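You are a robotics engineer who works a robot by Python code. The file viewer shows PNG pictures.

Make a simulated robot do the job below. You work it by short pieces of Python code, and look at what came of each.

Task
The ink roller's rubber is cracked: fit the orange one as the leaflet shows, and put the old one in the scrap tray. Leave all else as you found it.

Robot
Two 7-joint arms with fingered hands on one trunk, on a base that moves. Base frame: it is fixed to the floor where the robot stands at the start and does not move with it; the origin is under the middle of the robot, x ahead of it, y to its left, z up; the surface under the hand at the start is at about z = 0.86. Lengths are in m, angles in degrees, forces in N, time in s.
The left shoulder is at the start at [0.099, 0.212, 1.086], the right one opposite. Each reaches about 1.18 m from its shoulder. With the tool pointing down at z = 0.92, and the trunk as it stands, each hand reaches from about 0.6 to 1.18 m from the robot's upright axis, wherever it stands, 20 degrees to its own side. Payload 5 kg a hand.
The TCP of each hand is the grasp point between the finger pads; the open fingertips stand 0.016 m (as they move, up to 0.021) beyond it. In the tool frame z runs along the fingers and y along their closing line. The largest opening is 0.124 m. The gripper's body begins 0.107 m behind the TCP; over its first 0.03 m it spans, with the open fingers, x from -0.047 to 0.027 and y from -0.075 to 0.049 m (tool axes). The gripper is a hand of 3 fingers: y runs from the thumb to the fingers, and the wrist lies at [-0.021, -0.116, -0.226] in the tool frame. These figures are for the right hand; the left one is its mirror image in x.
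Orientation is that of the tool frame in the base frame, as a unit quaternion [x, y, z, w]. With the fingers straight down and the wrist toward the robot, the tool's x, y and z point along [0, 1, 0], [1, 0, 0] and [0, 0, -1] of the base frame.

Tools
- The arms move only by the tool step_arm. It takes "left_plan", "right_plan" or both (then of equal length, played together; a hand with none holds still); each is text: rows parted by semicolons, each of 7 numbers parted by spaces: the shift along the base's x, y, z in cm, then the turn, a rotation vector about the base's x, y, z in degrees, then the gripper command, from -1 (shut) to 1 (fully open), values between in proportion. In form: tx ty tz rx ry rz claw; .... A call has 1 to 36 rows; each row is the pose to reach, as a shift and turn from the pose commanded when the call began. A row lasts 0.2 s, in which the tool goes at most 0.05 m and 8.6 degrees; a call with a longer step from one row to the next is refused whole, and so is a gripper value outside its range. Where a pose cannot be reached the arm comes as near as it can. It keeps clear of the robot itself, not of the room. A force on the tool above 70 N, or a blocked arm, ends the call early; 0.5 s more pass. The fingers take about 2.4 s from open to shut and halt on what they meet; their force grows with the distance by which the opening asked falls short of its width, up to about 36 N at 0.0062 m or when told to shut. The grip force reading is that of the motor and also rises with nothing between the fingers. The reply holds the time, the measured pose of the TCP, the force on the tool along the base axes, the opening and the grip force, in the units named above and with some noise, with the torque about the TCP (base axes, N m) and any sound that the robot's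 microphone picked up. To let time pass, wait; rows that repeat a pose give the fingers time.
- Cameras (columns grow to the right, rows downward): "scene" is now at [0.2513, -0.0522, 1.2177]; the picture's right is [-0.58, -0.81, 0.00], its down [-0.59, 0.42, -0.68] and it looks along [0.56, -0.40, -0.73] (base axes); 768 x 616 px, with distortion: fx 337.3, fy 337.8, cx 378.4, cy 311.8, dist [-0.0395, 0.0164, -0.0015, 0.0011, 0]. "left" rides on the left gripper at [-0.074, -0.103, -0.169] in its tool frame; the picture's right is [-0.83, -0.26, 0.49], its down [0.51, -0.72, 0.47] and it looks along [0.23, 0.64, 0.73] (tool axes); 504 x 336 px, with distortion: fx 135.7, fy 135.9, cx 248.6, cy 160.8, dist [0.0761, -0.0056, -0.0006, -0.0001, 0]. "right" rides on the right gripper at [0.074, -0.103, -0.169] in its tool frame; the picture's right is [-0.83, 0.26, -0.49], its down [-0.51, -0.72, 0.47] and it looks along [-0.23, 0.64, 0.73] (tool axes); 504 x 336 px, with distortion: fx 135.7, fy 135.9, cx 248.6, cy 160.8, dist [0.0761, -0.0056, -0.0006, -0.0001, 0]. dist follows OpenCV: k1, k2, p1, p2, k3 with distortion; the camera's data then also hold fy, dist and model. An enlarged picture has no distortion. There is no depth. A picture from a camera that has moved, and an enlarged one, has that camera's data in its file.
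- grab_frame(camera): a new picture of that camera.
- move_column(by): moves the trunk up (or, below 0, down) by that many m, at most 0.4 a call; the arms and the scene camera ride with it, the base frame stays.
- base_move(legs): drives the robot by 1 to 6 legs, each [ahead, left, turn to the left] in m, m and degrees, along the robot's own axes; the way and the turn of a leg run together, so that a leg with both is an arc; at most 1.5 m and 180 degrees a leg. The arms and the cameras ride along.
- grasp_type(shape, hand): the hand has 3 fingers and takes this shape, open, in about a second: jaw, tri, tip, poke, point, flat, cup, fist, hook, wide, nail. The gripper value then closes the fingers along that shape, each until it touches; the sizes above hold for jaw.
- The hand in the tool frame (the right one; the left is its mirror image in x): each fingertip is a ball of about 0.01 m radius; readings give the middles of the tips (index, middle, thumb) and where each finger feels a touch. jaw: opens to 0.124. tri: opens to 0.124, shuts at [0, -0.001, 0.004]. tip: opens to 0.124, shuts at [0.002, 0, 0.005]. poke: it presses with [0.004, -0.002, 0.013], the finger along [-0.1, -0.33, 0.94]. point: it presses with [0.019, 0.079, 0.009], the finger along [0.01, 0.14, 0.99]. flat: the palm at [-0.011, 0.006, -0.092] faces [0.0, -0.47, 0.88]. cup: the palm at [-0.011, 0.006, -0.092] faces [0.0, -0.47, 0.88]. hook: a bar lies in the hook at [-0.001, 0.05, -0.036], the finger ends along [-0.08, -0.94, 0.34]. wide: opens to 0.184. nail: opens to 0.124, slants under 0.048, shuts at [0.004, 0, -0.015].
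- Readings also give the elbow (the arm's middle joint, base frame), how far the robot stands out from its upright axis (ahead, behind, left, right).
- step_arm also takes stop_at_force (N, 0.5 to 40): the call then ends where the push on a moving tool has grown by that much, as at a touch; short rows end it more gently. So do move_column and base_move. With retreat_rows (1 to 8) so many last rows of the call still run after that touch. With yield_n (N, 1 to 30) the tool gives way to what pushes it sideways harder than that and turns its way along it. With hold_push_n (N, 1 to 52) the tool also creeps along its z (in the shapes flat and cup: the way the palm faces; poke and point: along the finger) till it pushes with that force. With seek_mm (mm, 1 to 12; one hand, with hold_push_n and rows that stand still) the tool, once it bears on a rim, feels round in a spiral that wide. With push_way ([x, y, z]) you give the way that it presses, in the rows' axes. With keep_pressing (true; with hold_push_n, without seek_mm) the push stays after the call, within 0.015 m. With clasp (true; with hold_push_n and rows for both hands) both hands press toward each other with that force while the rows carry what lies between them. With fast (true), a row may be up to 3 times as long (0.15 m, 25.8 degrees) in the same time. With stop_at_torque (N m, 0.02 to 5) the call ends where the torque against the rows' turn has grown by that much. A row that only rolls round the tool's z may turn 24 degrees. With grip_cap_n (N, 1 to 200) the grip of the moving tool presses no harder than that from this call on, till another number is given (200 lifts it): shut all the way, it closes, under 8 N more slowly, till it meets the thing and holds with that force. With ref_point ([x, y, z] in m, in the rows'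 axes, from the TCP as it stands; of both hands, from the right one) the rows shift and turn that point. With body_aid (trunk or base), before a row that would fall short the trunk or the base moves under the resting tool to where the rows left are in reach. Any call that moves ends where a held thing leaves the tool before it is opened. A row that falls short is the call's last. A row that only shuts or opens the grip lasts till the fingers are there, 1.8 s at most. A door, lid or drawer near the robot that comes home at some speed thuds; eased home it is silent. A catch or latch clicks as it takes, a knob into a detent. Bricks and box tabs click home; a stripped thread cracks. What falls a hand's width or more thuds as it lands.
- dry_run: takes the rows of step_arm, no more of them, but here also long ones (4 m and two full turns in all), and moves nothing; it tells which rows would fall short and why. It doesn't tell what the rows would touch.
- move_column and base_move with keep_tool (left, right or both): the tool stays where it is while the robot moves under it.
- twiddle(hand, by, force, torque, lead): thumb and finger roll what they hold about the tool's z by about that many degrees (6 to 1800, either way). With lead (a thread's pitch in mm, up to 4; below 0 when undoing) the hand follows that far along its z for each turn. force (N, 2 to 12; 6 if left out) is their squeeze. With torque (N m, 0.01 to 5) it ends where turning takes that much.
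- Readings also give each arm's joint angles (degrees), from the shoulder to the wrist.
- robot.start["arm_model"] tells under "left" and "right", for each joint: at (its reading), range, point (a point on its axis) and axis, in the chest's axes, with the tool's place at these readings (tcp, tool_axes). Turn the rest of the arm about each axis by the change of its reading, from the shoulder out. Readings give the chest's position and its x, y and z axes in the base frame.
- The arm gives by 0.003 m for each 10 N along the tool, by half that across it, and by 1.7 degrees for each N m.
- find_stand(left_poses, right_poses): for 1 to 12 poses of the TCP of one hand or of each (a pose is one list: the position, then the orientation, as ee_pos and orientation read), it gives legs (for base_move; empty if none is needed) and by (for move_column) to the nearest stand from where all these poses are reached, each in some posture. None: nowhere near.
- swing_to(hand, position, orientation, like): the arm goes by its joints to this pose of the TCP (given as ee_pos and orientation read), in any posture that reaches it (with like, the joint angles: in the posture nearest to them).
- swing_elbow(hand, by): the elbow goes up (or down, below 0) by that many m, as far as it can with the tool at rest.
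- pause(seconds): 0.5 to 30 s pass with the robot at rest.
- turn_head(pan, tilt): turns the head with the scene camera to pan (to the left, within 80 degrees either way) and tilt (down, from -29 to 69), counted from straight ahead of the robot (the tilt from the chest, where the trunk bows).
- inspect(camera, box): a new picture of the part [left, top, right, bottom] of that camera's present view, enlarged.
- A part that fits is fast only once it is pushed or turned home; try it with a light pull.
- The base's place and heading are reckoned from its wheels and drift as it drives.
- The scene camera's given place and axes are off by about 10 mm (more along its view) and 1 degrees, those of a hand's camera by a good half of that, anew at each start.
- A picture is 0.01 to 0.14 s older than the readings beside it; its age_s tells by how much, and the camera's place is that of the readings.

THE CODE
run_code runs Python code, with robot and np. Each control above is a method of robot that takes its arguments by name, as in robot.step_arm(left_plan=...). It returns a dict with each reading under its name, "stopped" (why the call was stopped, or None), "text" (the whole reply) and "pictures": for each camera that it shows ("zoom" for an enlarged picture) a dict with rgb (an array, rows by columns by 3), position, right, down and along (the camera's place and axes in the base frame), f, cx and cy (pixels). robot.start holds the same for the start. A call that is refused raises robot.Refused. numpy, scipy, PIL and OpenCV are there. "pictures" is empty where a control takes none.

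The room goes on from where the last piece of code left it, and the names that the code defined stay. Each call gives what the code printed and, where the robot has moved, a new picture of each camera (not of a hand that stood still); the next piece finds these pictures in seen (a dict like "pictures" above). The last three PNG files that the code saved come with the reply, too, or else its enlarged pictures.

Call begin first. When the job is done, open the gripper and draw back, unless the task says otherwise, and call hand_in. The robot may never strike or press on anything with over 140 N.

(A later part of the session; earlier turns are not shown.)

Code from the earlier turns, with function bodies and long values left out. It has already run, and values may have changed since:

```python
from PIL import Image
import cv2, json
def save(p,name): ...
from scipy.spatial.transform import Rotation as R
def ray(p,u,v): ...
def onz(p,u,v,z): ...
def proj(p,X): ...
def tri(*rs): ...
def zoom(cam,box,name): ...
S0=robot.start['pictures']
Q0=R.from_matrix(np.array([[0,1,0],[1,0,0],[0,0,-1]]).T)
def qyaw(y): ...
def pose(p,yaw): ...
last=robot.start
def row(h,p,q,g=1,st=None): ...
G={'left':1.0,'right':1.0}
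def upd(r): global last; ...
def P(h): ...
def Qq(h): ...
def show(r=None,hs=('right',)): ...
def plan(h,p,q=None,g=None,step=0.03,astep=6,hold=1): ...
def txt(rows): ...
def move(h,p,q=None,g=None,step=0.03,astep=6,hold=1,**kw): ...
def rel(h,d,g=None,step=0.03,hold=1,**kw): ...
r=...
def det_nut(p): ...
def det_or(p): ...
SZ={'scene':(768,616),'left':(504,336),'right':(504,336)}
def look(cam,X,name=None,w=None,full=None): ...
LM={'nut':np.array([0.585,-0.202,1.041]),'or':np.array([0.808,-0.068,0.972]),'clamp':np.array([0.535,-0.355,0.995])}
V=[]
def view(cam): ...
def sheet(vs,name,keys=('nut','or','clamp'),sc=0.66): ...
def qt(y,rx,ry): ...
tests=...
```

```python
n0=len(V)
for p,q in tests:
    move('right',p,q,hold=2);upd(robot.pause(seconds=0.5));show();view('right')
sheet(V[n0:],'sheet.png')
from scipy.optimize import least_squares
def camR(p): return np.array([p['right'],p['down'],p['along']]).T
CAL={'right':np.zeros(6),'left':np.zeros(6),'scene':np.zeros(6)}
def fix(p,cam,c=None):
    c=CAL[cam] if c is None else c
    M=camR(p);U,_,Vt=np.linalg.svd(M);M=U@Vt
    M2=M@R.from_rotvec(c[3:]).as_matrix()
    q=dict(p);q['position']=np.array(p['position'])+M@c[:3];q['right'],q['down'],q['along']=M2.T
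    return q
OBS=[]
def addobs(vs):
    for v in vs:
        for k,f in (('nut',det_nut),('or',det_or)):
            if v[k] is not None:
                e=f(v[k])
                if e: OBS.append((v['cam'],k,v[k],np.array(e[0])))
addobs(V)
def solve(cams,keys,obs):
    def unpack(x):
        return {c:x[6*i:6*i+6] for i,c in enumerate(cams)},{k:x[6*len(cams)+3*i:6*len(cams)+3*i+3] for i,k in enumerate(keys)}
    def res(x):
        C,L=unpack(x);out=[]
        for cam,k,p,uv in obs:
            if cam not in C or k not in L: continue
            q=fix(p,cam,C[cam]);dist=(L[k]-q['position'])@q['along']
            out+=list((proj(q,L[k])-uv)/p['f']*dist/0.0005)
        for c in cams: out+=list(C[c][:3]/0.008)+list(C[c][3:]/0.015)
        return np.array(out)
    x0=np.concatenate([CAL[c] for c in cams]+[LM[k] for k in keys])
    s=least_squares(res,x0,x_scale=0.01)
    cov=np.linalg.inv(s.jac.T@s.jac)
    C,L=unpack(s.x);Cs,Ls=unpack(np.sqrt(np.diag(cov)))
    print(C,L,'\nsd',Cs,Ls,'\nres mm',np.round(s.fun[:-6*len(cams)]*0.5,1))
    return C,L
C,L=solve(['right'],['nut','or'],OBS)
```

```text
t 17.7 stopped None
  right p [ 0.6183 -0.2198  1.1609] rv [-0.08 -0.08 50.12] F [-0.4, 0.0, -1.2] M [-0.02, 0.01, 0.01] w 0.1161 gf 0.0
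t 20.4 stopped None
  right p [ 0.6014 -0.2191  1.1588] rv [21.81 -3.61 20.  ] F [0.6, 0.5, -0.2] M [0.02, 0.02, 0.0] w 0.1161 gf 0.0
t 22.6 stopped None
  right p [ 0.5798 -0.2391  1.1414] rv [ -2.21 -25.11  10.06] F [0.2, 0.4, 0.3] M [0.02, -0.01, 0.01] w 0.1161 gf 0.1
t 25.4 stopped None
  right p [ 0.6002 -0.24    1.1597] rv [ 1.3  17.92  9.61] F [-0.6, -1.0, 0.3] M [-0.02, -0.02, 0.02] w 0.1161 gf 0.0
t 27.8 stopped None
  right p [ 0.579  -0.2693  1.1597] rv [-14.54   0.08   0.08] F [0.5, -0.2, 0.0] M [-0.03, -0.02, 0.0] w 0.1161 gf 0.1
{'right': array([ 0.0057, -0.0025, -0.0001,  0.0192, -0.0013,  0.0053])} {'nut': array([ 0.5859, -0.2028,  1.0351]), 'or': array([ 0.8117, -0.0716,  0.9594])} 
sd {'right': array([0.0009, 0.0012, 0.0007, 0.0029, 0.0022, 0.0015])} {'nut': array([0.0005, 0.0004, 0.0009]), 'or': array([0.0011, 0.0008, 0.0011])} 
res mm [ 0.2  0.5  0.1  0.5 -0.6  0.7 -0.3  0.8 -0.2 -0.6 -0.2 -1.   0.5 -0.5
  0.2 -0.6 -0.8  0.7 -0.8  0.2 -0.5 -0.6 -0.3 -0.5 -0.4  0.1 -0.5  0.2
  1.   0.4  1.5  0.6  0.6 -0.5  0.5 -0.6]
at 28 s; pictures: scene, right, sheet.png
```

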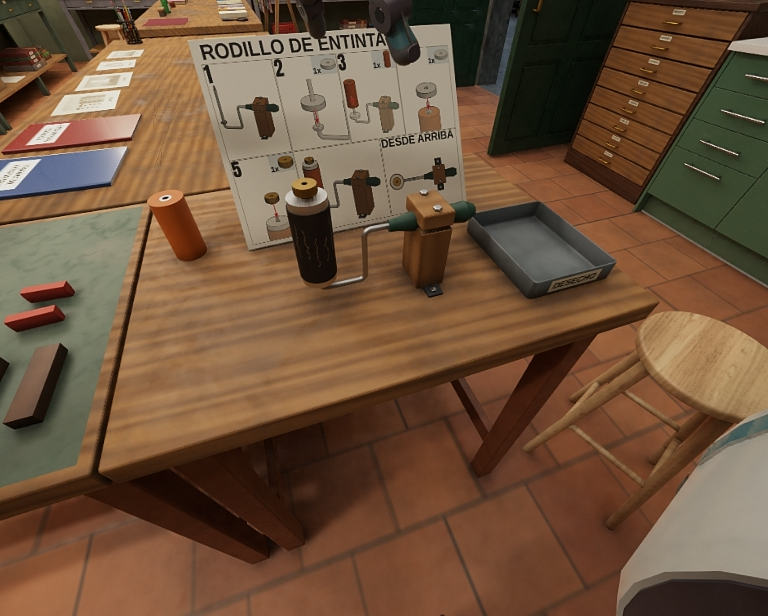

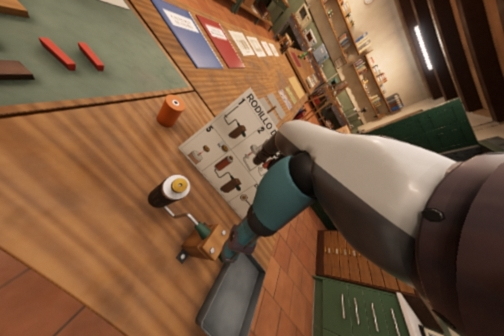

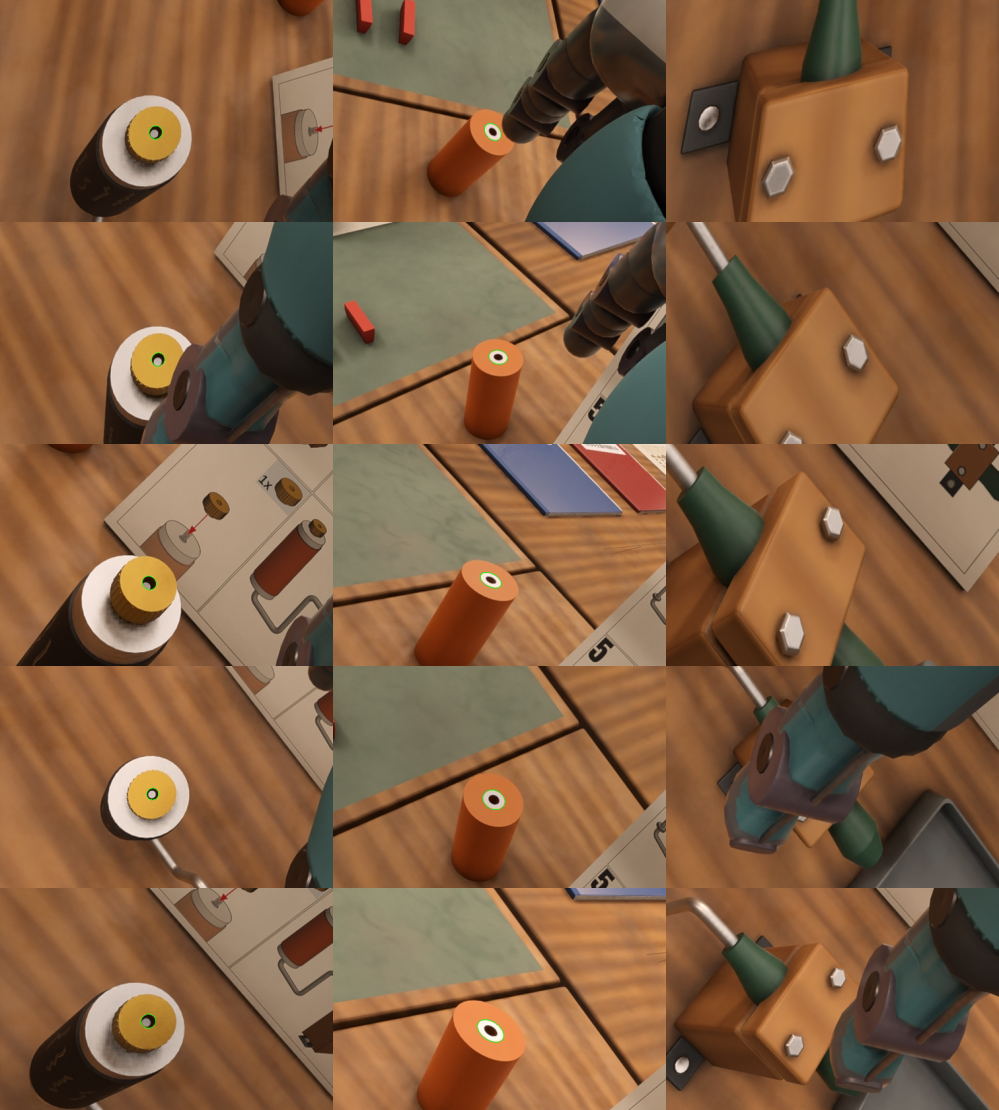

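```python
CAL.update(C);LM.update(L)
move('right',(0.55,-0.48,1.20),qyaw(10))
tests=[((0.68,-0.02,1.16),qyaw(0)),((0.62,-0.12,1.14),qyaw(-30)),((0.62,-0.12,1.15),qt(-55,0,0)),((0.62,-0.12,1.15),qt(-20,-22,0)),((0.62,-0.10,1.14),qt(-10,0,-22)),((0.62,-0.08,1.16),qt(-10,10,12))]
print(robot.dry_run(left_plan=';'.join(row('left',p,q) for p,q in tests))['text'])
n0=len(V)
for p,q in tests:
    move('left',p,q,hold=2);upd(robot.pause(seconds=0.5));show(hs=('left',));view('left')
sheet(V[n0:],'sheet.png')
addobs(V[n0:])
C,L=solve(['left'],['nut','or'],OBS)
C,L=solve(['right','left'],['nut','or'],OBS)
```

```text
every row is in reach
left fingertips at the last pose, as now bent (base frame): [[0.686, -0.101, 1.139], [0.69, -0.077, 1.141], [0.551, -0.071, 1.176]]
t 34.2 stopped None
  left p [ 0.6778 -0.0221  1.1607] rv [0. 0. 0.] F [0.2, -0.1, 0.8] M [0.01, 0.01, -0.01] w 0.1239 gf 0.1
t 36.3 stopped None
  left p [ 0.6237 -0.1214  1.1415] rv [ -0.16   0.16 -30.  ] F [0.6, 0.3, 0.3] M [-0.01, 0.01, 0.02] w 0.1239 gf 0.1
t 38.3 stopped None
  left p [ 0.6193 -0.119   1.1471] rv [ -0.17  -0.34 -54.72] F [-0.2, 0.8, -0.3] M [0.0, 0.0, 0.0] w 0.1239 gf 0.0
t 40.7 stopped None
  left p [ 0.6191 -0.1202  1.1514] rv [-21.47  -3.77 -20.24] F [-0.7, 1.1, 0.2] M [0.02, 0.01, 0.04] w 0.1239 gf 0.1
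t 43.0 stopped None
  left p [ 0.6191 -0.0996  1.1385] rv [  1.8  -22.04  -9.55] F [-0.5, -0.6, -0.2] M [-0.01, -0.01, 0.0] w 0.1239 gf 0.1
t 45.6 stopped None
  left p [ 0.6204 -0.0808  1.1614] rv [  8.79  12.85 -10.25] F [0.1, -0.1, 0.8] M [-0.03, -0.01, -0.02] w 0.1239 gf 0.0
{'left': array([ 0.0069,  0.0024,  0.009 ,  0.0003, -0.0076,  0.0097])} {'nut': array([ 0.5875, -0.2024,  1.0331]), 'or': array([ 0.8131, -0.0704,  0.9615])} 
sd {'left': array([0.002 , 0.0021, 0.0014, 0.0066, 0.006 , 0.0033])} {'nut': array([0.0009, 0.0012, 0.0013]), 'or': array([0.0015, 0.0013, 0.0012])} 
res mm [-0.6  0.7  0.2 -0.1  1.1 -0.6 -0.6  0.1  0.5 -0.3 -0.2 -0.4  0.2  0.5
  0.3 -0.4 -0.2 -0.  -0.6  0.5]
{'right': array([ 0.0053, -0.0026, -0.0005,  0.0198, -0.0001,  0.0054]), 'left': array([ 0.006 ,  0.0009,  0.0096, -0.0043, -0.0008,  0.0129])} {'nut': array([ 0.5864, -0.2026,  1.0342]), 'or': array([ 0.8117, -0.0716,  0.9602])} 
sd {'right': array([0.0008, 0.0011, 0.0007, 0.0026, 0.002 , 0.0015]), 'left': array([0.0012, 0.0013, 0.0007, 0.0034, 0.0034, 0.0027])} {'nut': array([0.0004, 0.0004, 0.0006]), 'or': array([0.0008, 0.0006, 0.0007])} 
res mm [ 0.3  0.7 -0.   0.5 -0.8  0.6 -0.7  0.7 -0.4  0.7 -0.5 -0.4 -0.1 -0.9
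  0.4 -0.6  0.3 -0.5 -0.4  0.7 -0.7  0.2 -0.4 -0.7 -0.4 -0.5 -0.6  0.2
 -0.3  0.1  1.1  0.2  1.4  0.7  0.5 -0.6  0.7 -0.6  0.2  0.1  1.2 -0.2
 -0.5  0.1  0.3 -1.   0.  -0.5  0.1  0.5  0.5 -0.2 -0.3  0.3 -0.8  0.3]
at 46 s; pictures: scene, right, left, sheet.png
```

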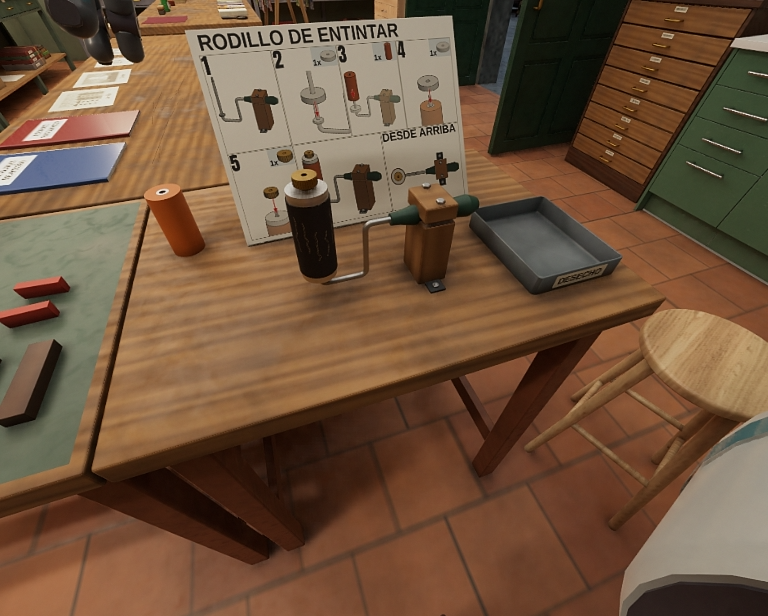

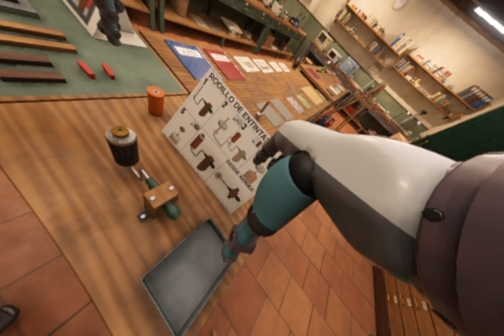

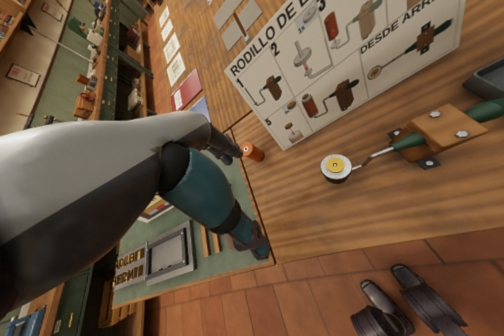

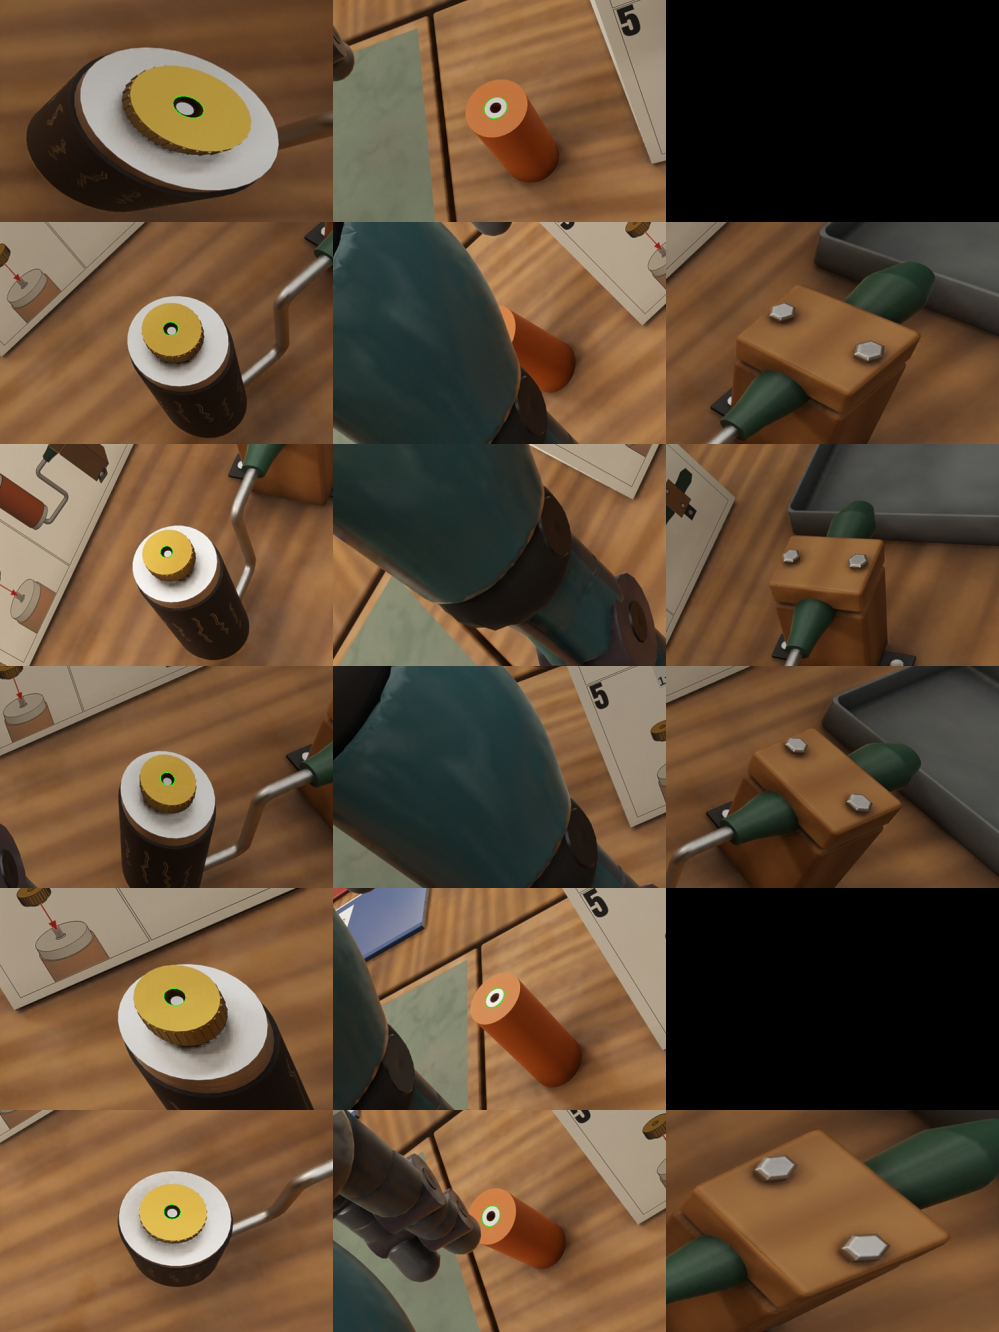

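```python
CAL.update(C);LM.update(L)
v=view('scene');addobs([v])
C,L=solve(['right','left','scene'],['nut','or'],OBS)
CAL['scene']=C['scene']
AX=LM['nut'].copy()
def circ(im,p,c,r,col=(0,255,0),n=120):
    pts=np.array([proj(p,np.array(c)+r*np.array([np.cos(t),np.sin(t),0])) for t in np.linspace(0,2*np.pi,n)])
    for x,y in pts:
        if 0<=round(x)<im.shape[1] and 0<=round(y)<im.shape[0]: im[int(round(y)),int(round(x))]=col
ps=fix(look('scene',AX-[0,0,0.06],w=150),'scene')
im=ps['rgb'].copy()
for z,r in [(1.0342,0.014),(1.0222,0.014),(1.0172,0.024),(1.005,0.025),(0.905,0.025),(0.893,0.024)]: circ(im,ps,[AX[0],AX[1],z],r)
Image.fromarray(cv2.resize(im,None,fx=1.5,fy=1.5)).save('z0.png')
po=fix(look('scene',LM['or']-[0,0,0.05]),'scene');im=po['rgb'].copy()
for z,r in [(0.9602,0.025),(0.9602,0.0045),(0.86,0.025)]: circ(im,po,[*LM['or'][:2],z],r)
Image.fromarray(im).save('z1.png')
def campose(h,p,q):
    f=dict(S0[h]);q0=R.from_quat(robot.start[h+'_orientation']);D=q*q0.inv()
    f['position']=np.array(p)+D.apply(S0[h]['position']-robot.start[h+'_ee_pos'])
    for k in('right','down','along'): f[k]=D.apply(S0[h][k])
    return f
for yaw in(-40,-55,-70):
  for t in (20,35):
    q=R.from_euler('z',yaw,degrees=True)*R.from_euler('y',-t,degrees=True)*Q0
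    p=(0.70,0.08,1.02);f=campose('left',p,q)
    print(yaw,t,f['position'],proj(f,AX),robot.dry_run(left_plan=row('left',p,q))['text'].split('\n')[0])
```

```text
{'right': array([ 0.0053, -0.0027, -0.0005,  0.0197, -0.0001,  0.0054]), 'left': array([ 0.0059,  0.0009,  0.0096, -0.0044, -0.0008,  0.0129]), 'scene': array([ 0.0071,  0.0045,  0.0043, -0.0067,  0.01  ,  0.0041])} {'nut': array([ 0.5864, -0.2025,  1.0343]), 'or': array([ 0.8117, -0.0716,  0.9602])} 
sd {'right': array([0.0008, 0.0011, 0.0007, 0.0026, 0.002 , 0.0015]), 'left': array([0.0012, 0.0013, 0.0007, 0.0033, 0.0034, 0.0027]), 'scene': array([0.0024, 0.0046, 0.0058, 0.0112, 0.0078, 0.0073])} {'nut': array([0.0004, 0.0004, 0.0006]), 'or': array([0.0008, 0.0006, 0.0007])} 
res mm [ 0.3  0.7 -0.   0.5 -0.8  0.6  0.  -0.1 -0.1 -0.  -0.7  0.7 -0.5  0.7
 -0.5 -0.4 -0.1 -0.9  0.4 -0.6  0.3 -0.5 -0.4  0.7 -0.7  0.2 -0.4 -0.7
 -0.4 -0.5 -0.6  0.2 -0.3  0.1  1.1  0.2  1.4  0.7  0.5 -0.6  0.7 -0.6
  0.2  0.1  1.2 -0.2 -0.5  0.1  0.3 -0.9  0.  -0.5  0.1  0.5  0.5 -0.2
 -0.3  0.3 -0.8  0.3  0.   0.1  0.1  0. ]
-40 20 [0.5342 0.1215 1.1437] [403.4208  46.3654] every row is in reach
-40 35 [0.5137 0.1387 1.0997] [403.0362  64.6641] every row is in reach
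-55 20 [0.5506 0.163  1.1437] [342.9811  68.1873] every row is in reach
-55 35 [0.5352 0.1849 1.0997] [347.9581  89.3292] every row is in reach
-70 20 [0.5772 0.1988 1.1437] [304.3616  85.1142] every row is in reach
-70 35 [0.568  0.224  1.0997] [312.795  106.6987] every row is in reach
at 49 s; pictures: scene, z0.png, z1.png
```

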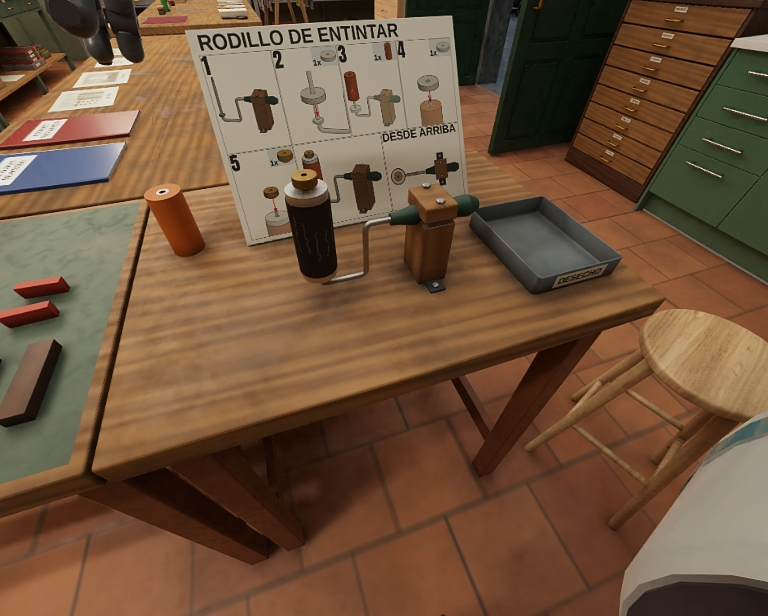

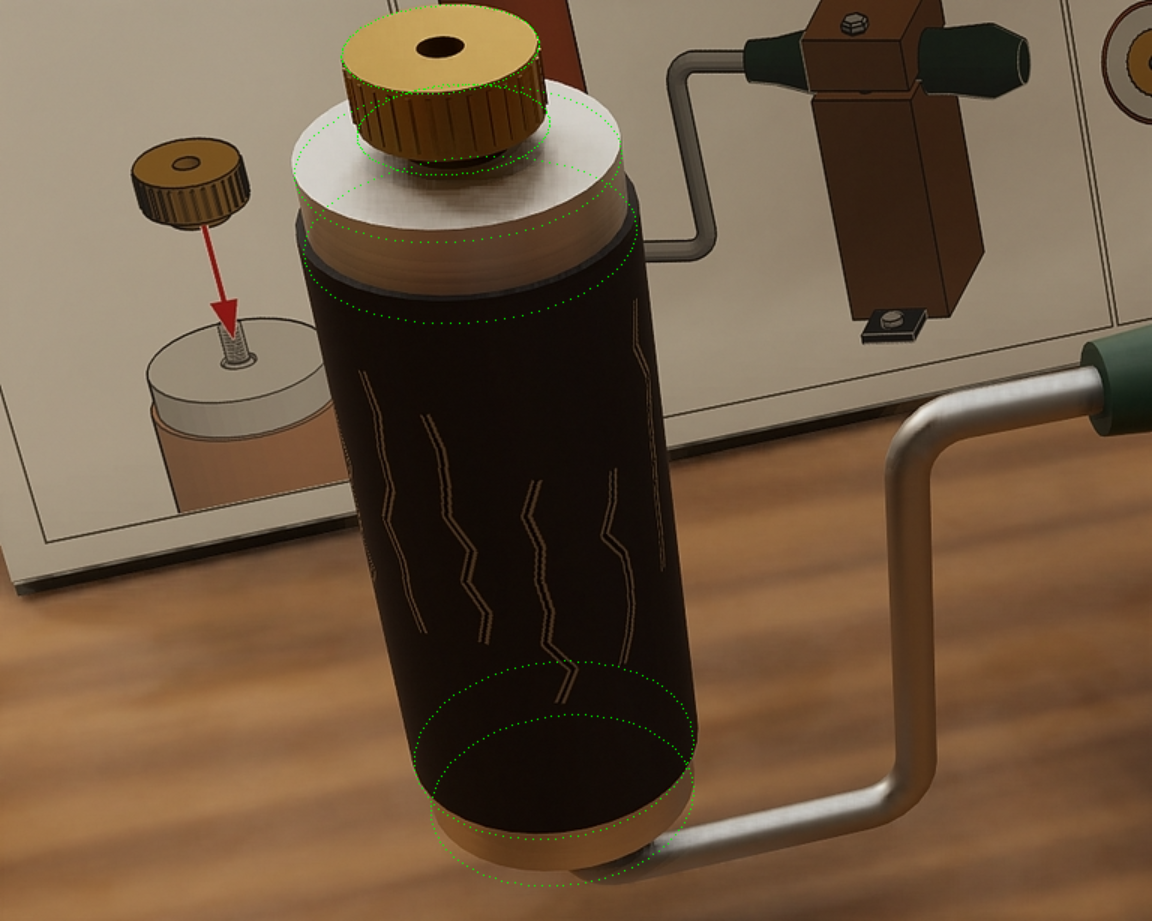

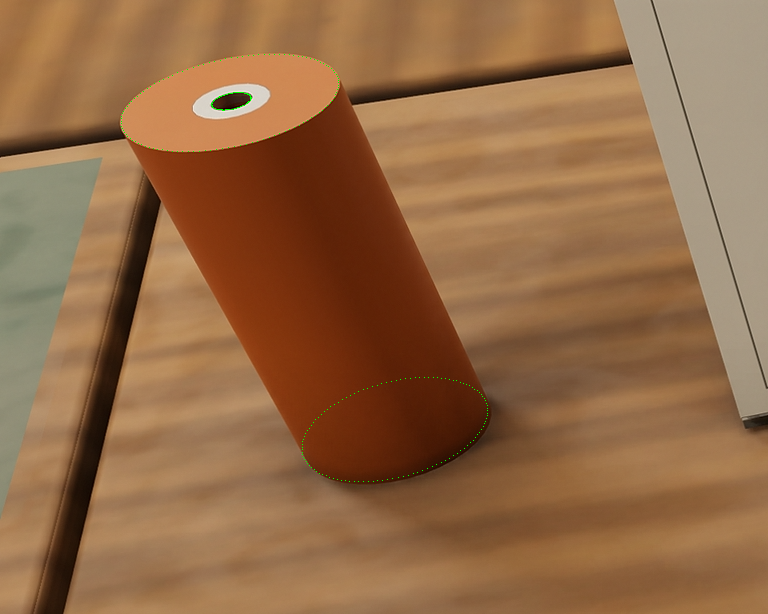

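```python
qL=R.from_euler('z',-70,degrees=True)*R.from_euler('y',-35,degrees=True)*Q0
move('left',(0.69,0.10,1.15),qL)
move('left',(0.69,0.10,1.02),qL);show(hs=('left',))
YAW=15
move('right',(AX[0],AX[1],1.12),qyaw(YAW))
for g in (-0.3,-0.55,-0.2):
    rel('right',(0,0,0),g=g,hold=3);print(g,last['right_gripper_width'],last['right_fingertips'])
move('right',(AX[0],AX[1],1.07),qyaw(YAW),hold=2);show()
def views(X,names=('scene','left','right'),w=None,marks=()):
    out={}
    for i,c in enumerate(names):
        p=look(c,X,w=w and w*SZ[c][0]/768)
        if p is None: continue
        p=fix(p,c);out[c]=p;im=p['rgb'].copy()
        for cc,r in marks: circ(im,p,cc,r,n=60)
        if c!='scene': im=cv2.resize(im,None,fx=1.5,fy=1.5,interpolation=cv2.INTER_CUBIC)
        Image.fromarray(im).save(f'v_{c}.png')
    return out
W=views(AX,marks=[(AX,0.014)])
```

```text
t 55.3 stopped None
  left p [0.69   0.0996 1.0196] rv [-21.35 -30.46 -67.65] F [0.5, 0.5, -1.4] M [0.03, 0.0, 0.01] w 0.1239 gf 0.0
-0.3 0.0416 [[0.0012, 0.031, 0.0052], [-0.0128, -0.0045, -0.0564], [-0.0002, -0.0336, 0.0044]]
-0.55 0.0272 [[0.0014, 0.0229, 0.0052], [-0.0121, -0.0039, -0.0568], [0.0002, -0.025, 0.0036]]
-0.2 0.0476 [[0.0, 0.0337, 0.0054], [-0.0121, -0.0039, -0.0568], [0.0, -0.0342, 0.0032]]
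t 64.8 stopped None
  right p [ 0.5859 -0.2031  1.071 ] rv [ 0.33 -0.16 14.95] F [0.3, 0.2, -0.6] M [0.02, 0.03, 0.0] w 0.0477 gf 0.1
at 65 s; pictures: scene, right, left, v_scene.png, v_left.png, v_right.png
```

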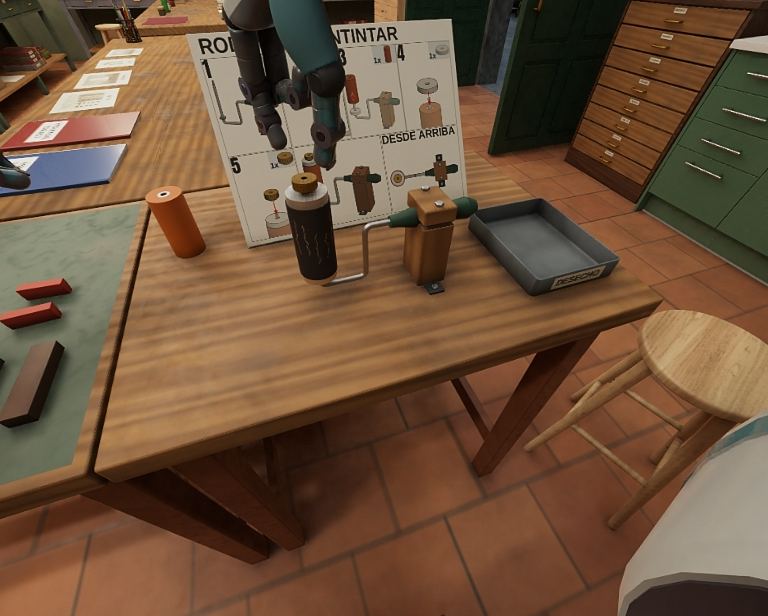

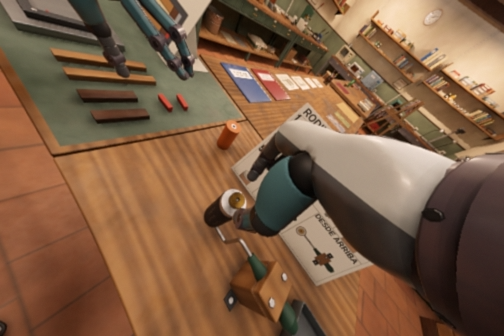

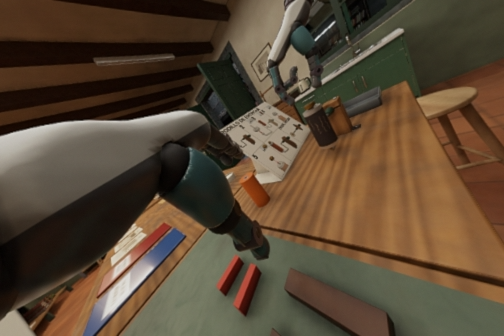

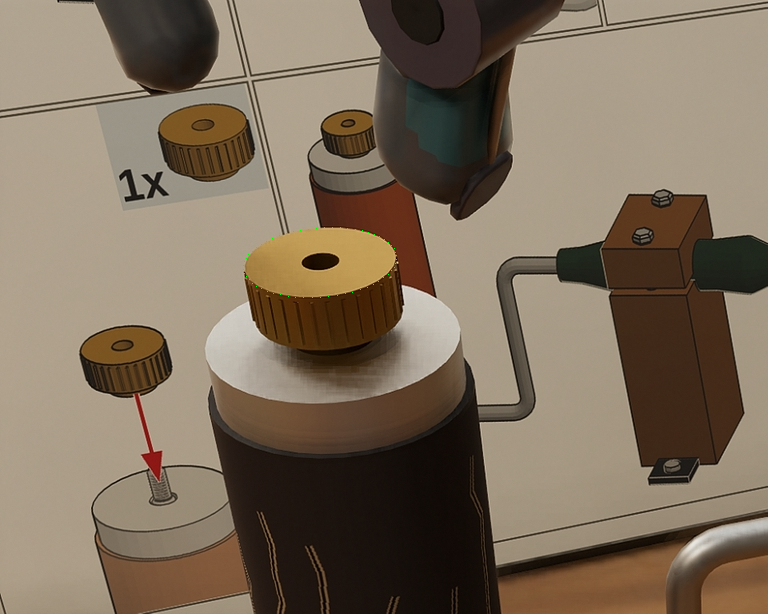

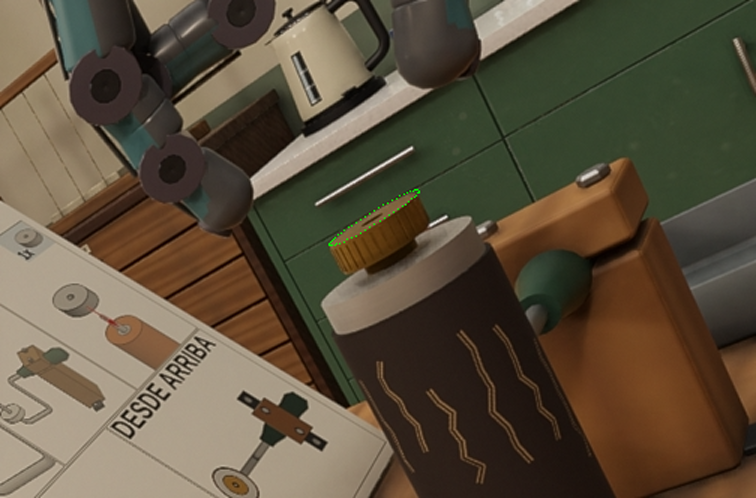

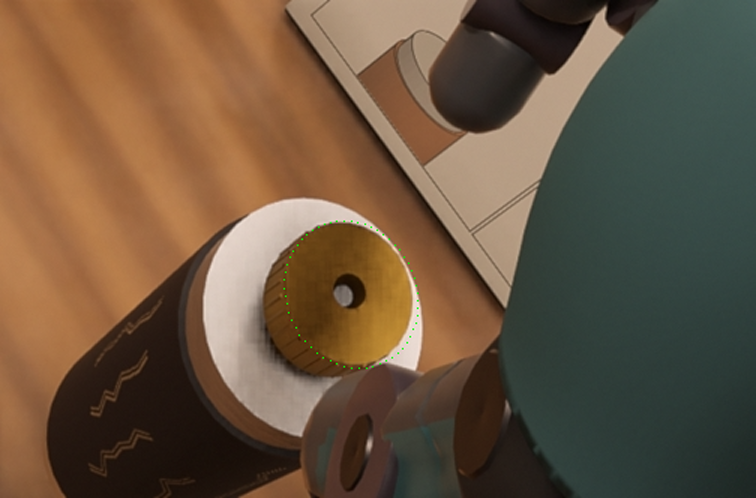

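```python
move('right',(AX[0],AX[1],1.045),qyaw(YAW),step=0.01,hold=2,stop_at_force=5);show()
move('right',(AX[0],AX[1],1.0355),qyaw(YAW),step=0.004,hold=2,stop_at_force=4);show()
r=rel('right',(0,0,0),g=-1,hold=4,grip_cap_n=5);print(r['text'])
W=views(AX,marks=[(AX,0.014)])
```

```text
t 66.5 stopped None
  right p [ 0.5889 -0.2033  1.0451] rv [-0.16 -0.16 15.27] F [-0.2, -0.6, -0.2] M [-0.01, -0.01, 0.0] w 0.0477 gf 0.1
t 67.7 stopped None
  right p [ 0.586  -0.2022  1.0351] rv [-0.16 -0.16 15.27] F [0.2, -0.5, 0.5] M [0.01, 0.0, 0.02] w 0.0477 gf 0.2
t: 70.0
left_ee_pos: [0.6899, 0.1011, 1.0199]
left_orientation: [0.939, 0.167, 0.052, 0.296]
left_contact_force: [0.1, 0.4, -0.1]
left_mean force: [-0.09, -0.01, 0.05]
left_moment: [-0.02, 0.01, 0.02]
left_gripper_width: 0.1239
left_grasp_force: 0.0
left_shape: jaw
left_fingertips: [[-0.0085, 0.0721, 0.0044], [0.0158, 0.0721, 0.0048], [0.0001, -0.0718, 0.0023]]
left_joint angles: [99.2, 60.3, -48.9, 116.4, 112.8, -43.3, -26.9]
left_elbow: [0.3415, 0.6148, 0.9804]
right_ee_pos: [0.5865, -0.2021, 1.0352]
right_orientation: [0.608, 0.794, 0.0, 0.002]
right_contact_force: [2.5, 0.6, 0.0]
right_mean force: [1.03, 0.14, 0.17]
right_moment: [0.01, -0.04, -0.01]
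right_gripper_width: 0.0208
right_grasp_force: 5.0
right_shape: tip
right_fingertips: [[0.0019, 0.0201, 0.0049], [-0.0113, -0.0029, -0.0681], [-0.0003, -0.0222, 0.0044]]
right_touch: [[0.0038, 0.0129, 0.0061], -, [-0.001, -0.0133, 0.0033]]
right_joint angles: [23.4, 128.4, 28.6, 134.7, 93.7, -45.9, 54.9]
right_elbow: [0.1994, -0.5765, 1.3774]
right joints allow a turn about the tool's z of: [120.0, -220.0]
trunk travel left (down, up): [-0.268, 0.295]
robot x, y, heading: [0.0037, -0.0063, 0.0]
stands out: [0.741, 0.298, 0.708, 0.669]
chest position: [0.0842, 0.0002, 1.0917]
chest axes: [[0.8044, 0.0, -0.5941], [0.0, 1.0, 0.0], [0.5941, 0.0, 0.8044]]
head pan, tilt: [-35.4, 46.9]
at 70 s; pictures: scene, right, v_scene.png, v_left.png, v_right.png
```

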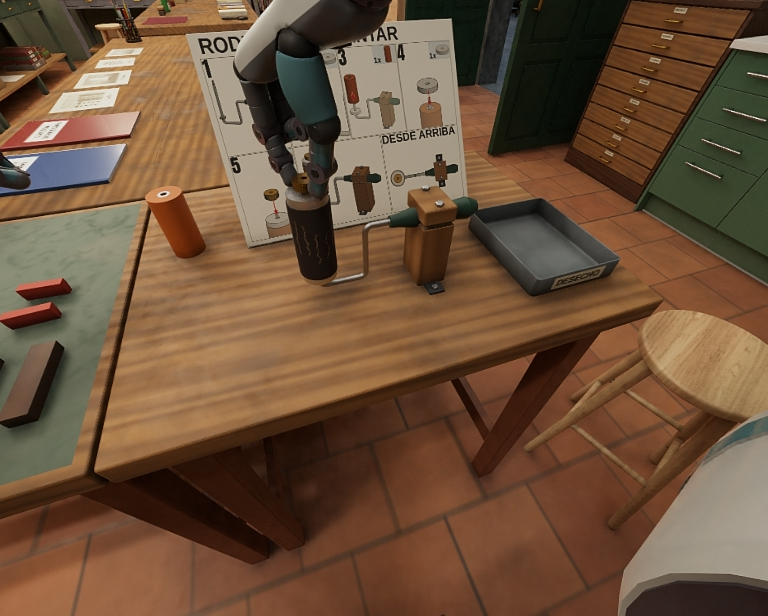

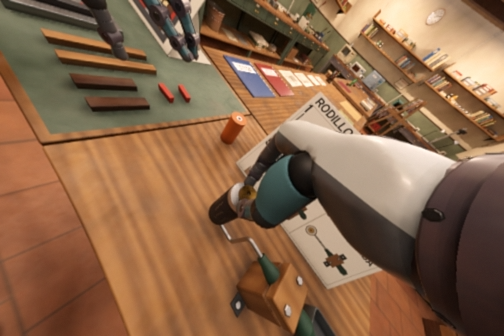

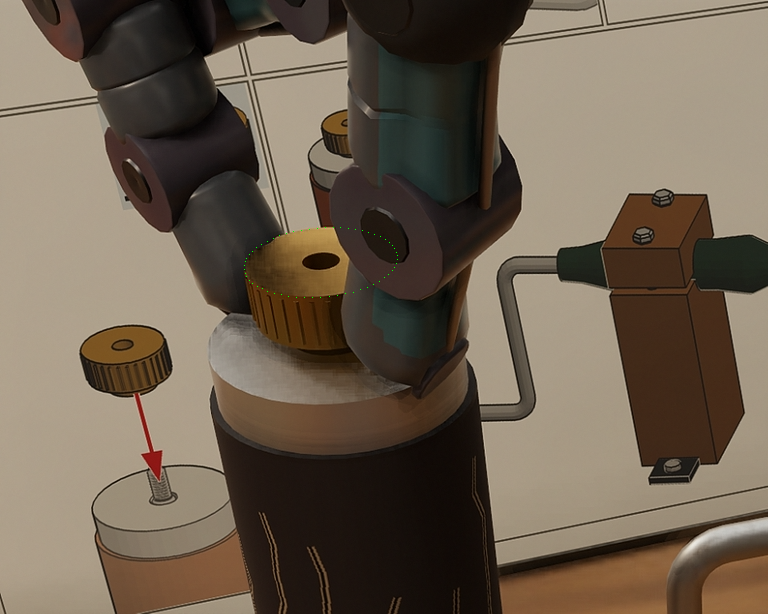

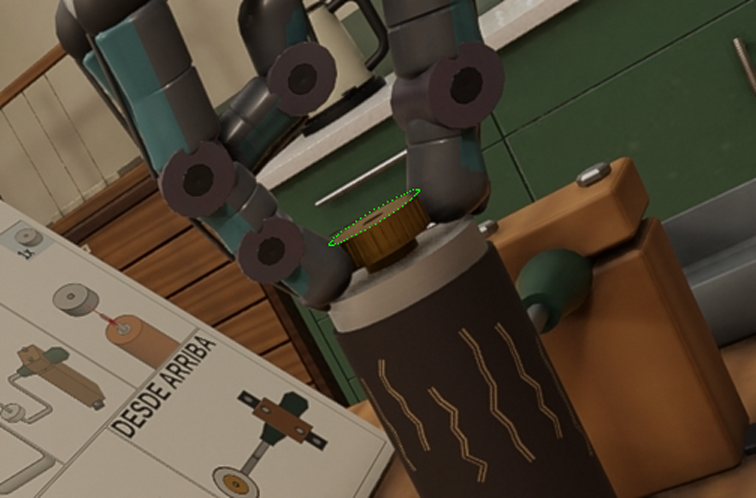

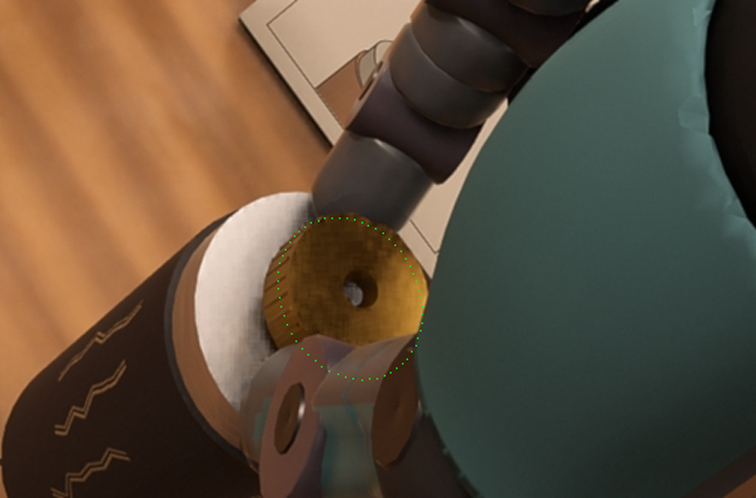

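```python
PG=P('right').copy()
r=upd(robot.twiddle(hand='right',by=-360,force=6,lead=-1.0));print(r['text'])
W=views(AX,marks=[(AX,0.014)])
```

```text
t: 134.9
left_ee_pos: [0.6897, 0.101, 1.0201]
left_orientation: [0.939, 0.167, 0.052, 0.296]
left_contact_force: [0.3, -0.1, -0.4]
left_mean force: [-0.19, 0.12, -0.05]
left_moment: [-0.02, -0.02, -0.02]
left_gripper_width: 0.1239
left_grasp_force: 0.0
left_shape: jaw
left_fingertips: [[-0.0085, 0.0721, 0.0044], [0.0158, 0.0721, 0.0048], [0.0001, -0.0718, 0.0023]]
left_joint angles: [99.3, 60.3, -48.8, 116.4, 112.8, -43.4, -26.8]
left_elbow: [0.3435, 0.6117, 0.9837]
right_ee_pos: [0.5814, -0.1814, 1.0365]
right_orientation: [0.711, -0.702, -0.04, -0.016]
right_contact_force: [-0.7, -0.2, -0.2]
right_mean force: [-0.51, 0.56, 0.32]
right_moment: [-0.03, -0.01, 0.0]
right_gripper_width: 0.0283
right_grasp_force: 0.1
right_shape: tip
right_fingertips: [[0.0004, 0.0253, 0.0051], [-0.013, -0.0042, -0.0569], [-0.0006, -0.0255, 0.0037]]
right_joint angles: [-19.4, 137.1, 66.4, 102.9, 148.1, -105.6, -124.9]
right_elbow: [0.4171, -0.5144, 1.2758]
trunk travel left (down, up): [-0.268, 0.295]
robot x, y, heading: [0.0037, -0.0063, 0.0]
stands out: [0.772, 0.298, 0.708, 0.605]
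chest position: [0.085, 0.0003, 1.0921]
chest axes: [[0.804, 0.0, -0.5946], [0.0, 1.0, 0.0], [0.5946, 0.0, 0.804]]
head pan, tilt: [-35.4, 46.9]
fingers rolled: -360.0
strokes: 8
at 135 s; pictures: scene, right, v_scene.png, v_left.png, v_right.png
```

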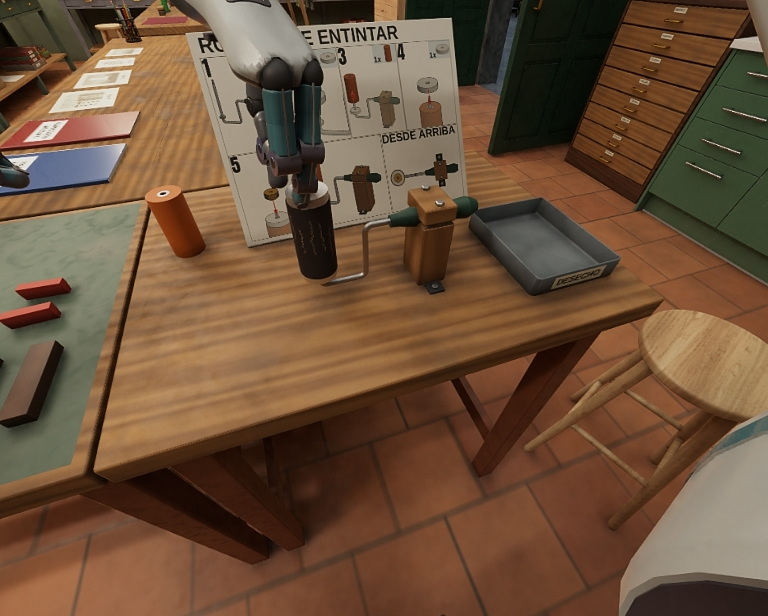

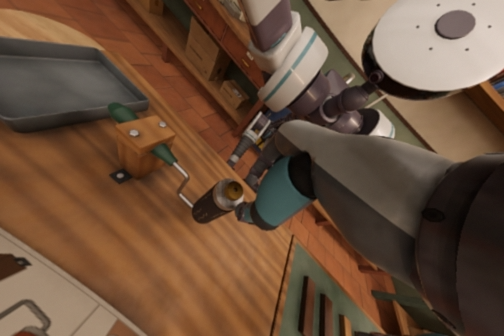

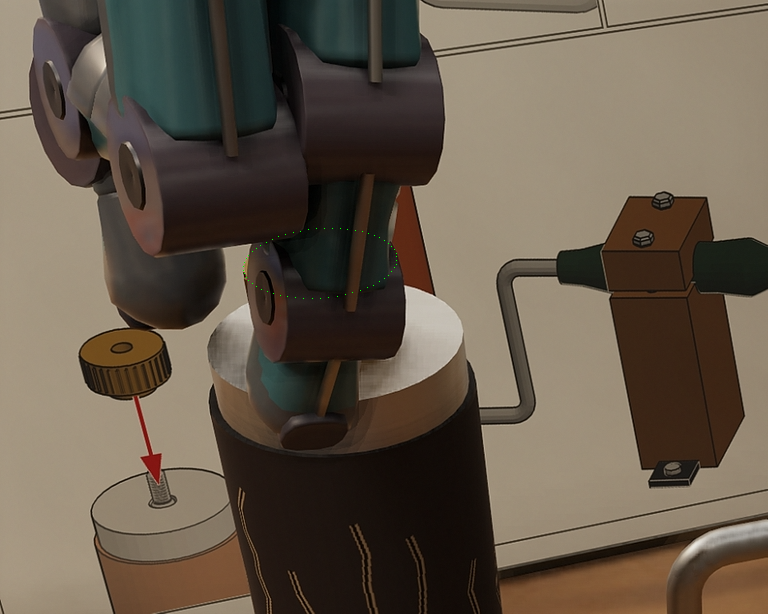

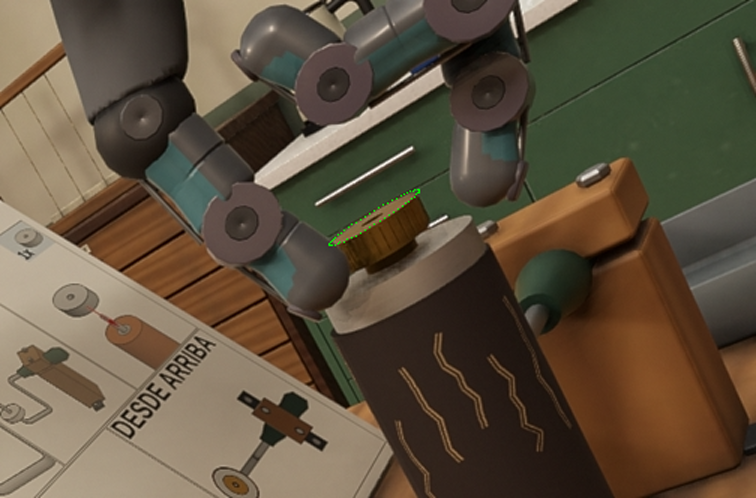

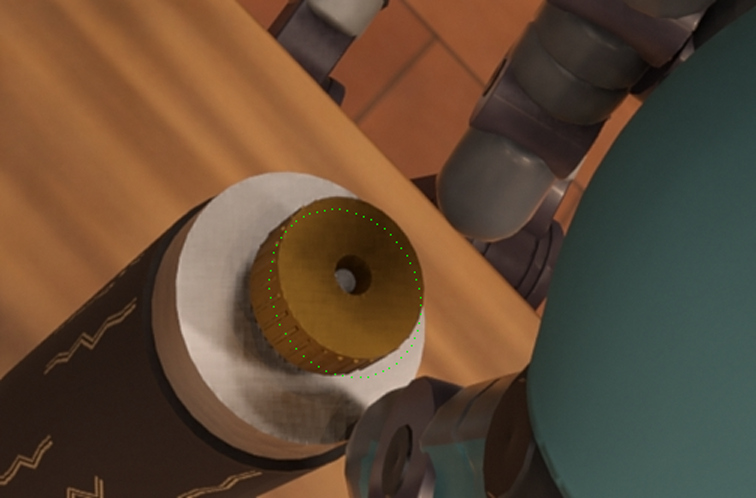

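```python
W=views(AX-[0,0,0.07],w=200,marks=[(AX,0.014),([AX[0],AX[1],0.907],0.025)])
show()
```

```text
t 134.9 stopped None
  right p [ 0.5814 -0.1814  1.0365] rv [  -3.04    7.1  -179.1 ] F [-0.7, -0.2, -0.2] M [-0.03, -0.01, 0.0] w 0.0283 gf 0.1
at 135 s; pictures: v_scene.png, v_left.png, v_right.png
```

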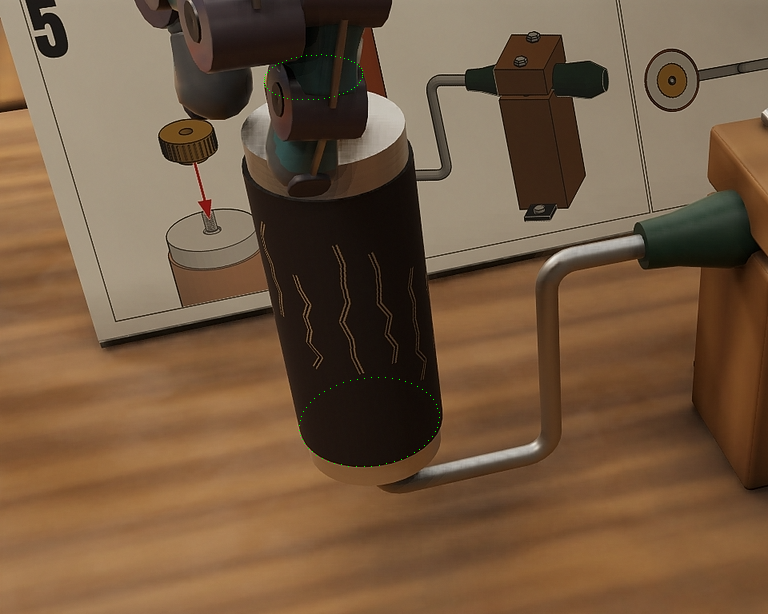

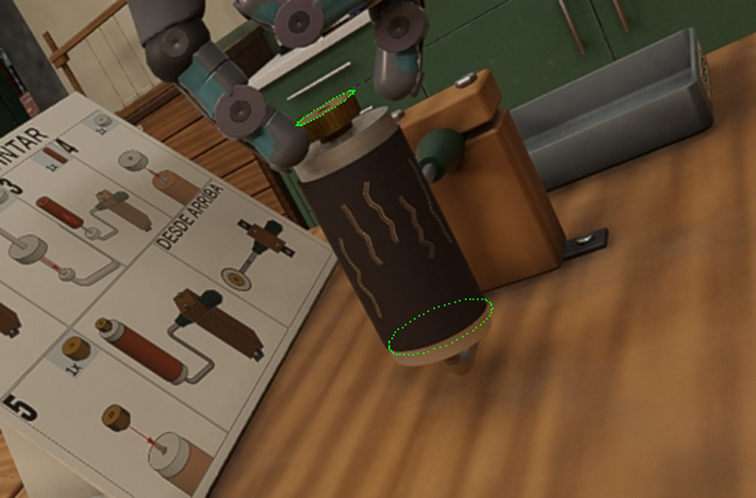

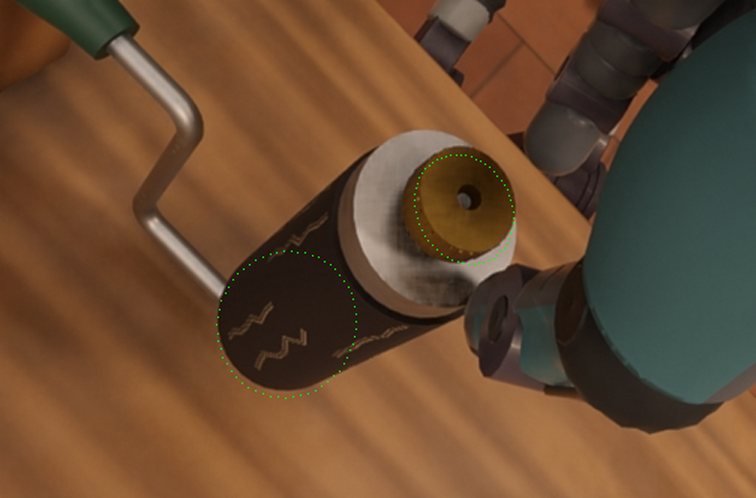

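```python
G['right']=-0.45
rel('right',(0,0.004,0.05),step=0.01,stop_at_force=6,grip_cap_n=200);show()
move('right',(AX[0],AX[1],1.10),qyaw(120));show()
move('right',(AX[0],AX[1],1.10),qyaw(60));show()
move('right',(AX[0],AX[1],1.10),qyaw(15),hold=2);show();print(last['right_joint angles'],last['right_elbow'])
upd(robot.grasp_type(shape='tri',hand='right'));print(last['right_fingertips'])
for g in (-0.2,-0.5,-0.7,-0.2):
    rel('right',(0,0,0),g=g,hold=3);print(g,last['right_gripper_width'],last['right_fingertips'])
W=views(AX,marks=[(AX,0.014)])
```

```text
t 137.5 stopped None
  right p [ 0.579  -0.1779  1.0866] rv [  -3.04    7.1  -179.1 ] F [0.0, 0.2, 0.4] M [-0.04, -0.01, -0.01] w 0.0313 gf 0.0
t 140.4 stopped None
  right p [ 0.5868 -0.2007  1.0996] rv [  0.1   -0.29 120.13] F [0.5, 0.3, -0.1] M [-0.01, 0.04, -0.02] w 0.0313 gf 0.1
t 142.9 stopped None
  right p [ 0.5866 -0.2041  1.1012] rv [ 0.08  0.25 59.73] F [-1.2, -0.3, -0.1] M [0.03, -0.03, 0.0] w 0.0314 gf 0.1
t 145.1 stopped None
  right p [ 0.5873 -0.2028  1.0996] rv [-0.24 -0.24 15.11] F [0.2, -0.6, -0.1] M [0.0, 0.01, 0.0] w 0.0314 gf 0.0
[32.7, 135.5, 23.8, 130.2, 109.6, -42.9, 44.0] [0.156, -0.5385, 1.4292]
[[0.0125, 0.0704, 0.0041], [-0.0137, 0.0632, 0.0053], [0.0007, -0.0706, 0.0027]]
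-0.2 0.0494 [[0.0125, 0.0337, 0.0051], [-0.0131, 0.0338, 0.0056], [0.0001, -0.0357, 0.0029]]
-0.5 0.0296 [[0.0116, 0.0258, 0.005], [-0.0134, 0.0248, 0.0034], [0.0005, -0.0258, 0.0039]]
-0.7 0.0178 [[0.0125, 0.0188, 0.0053], [-0.013, 0.0196, 0.0049], [-0.0004, -0.0199, 0.0032]]
-0.2 0.0484 [[0.0129, 0.0337, 0.0056], [-0.0115, 0.0349, 0.0049], [0.0006, -0.0347, 0.0043]]
at 153 s; pictures: scene, right, v_scene.png, v_left.png, v_right.png
```

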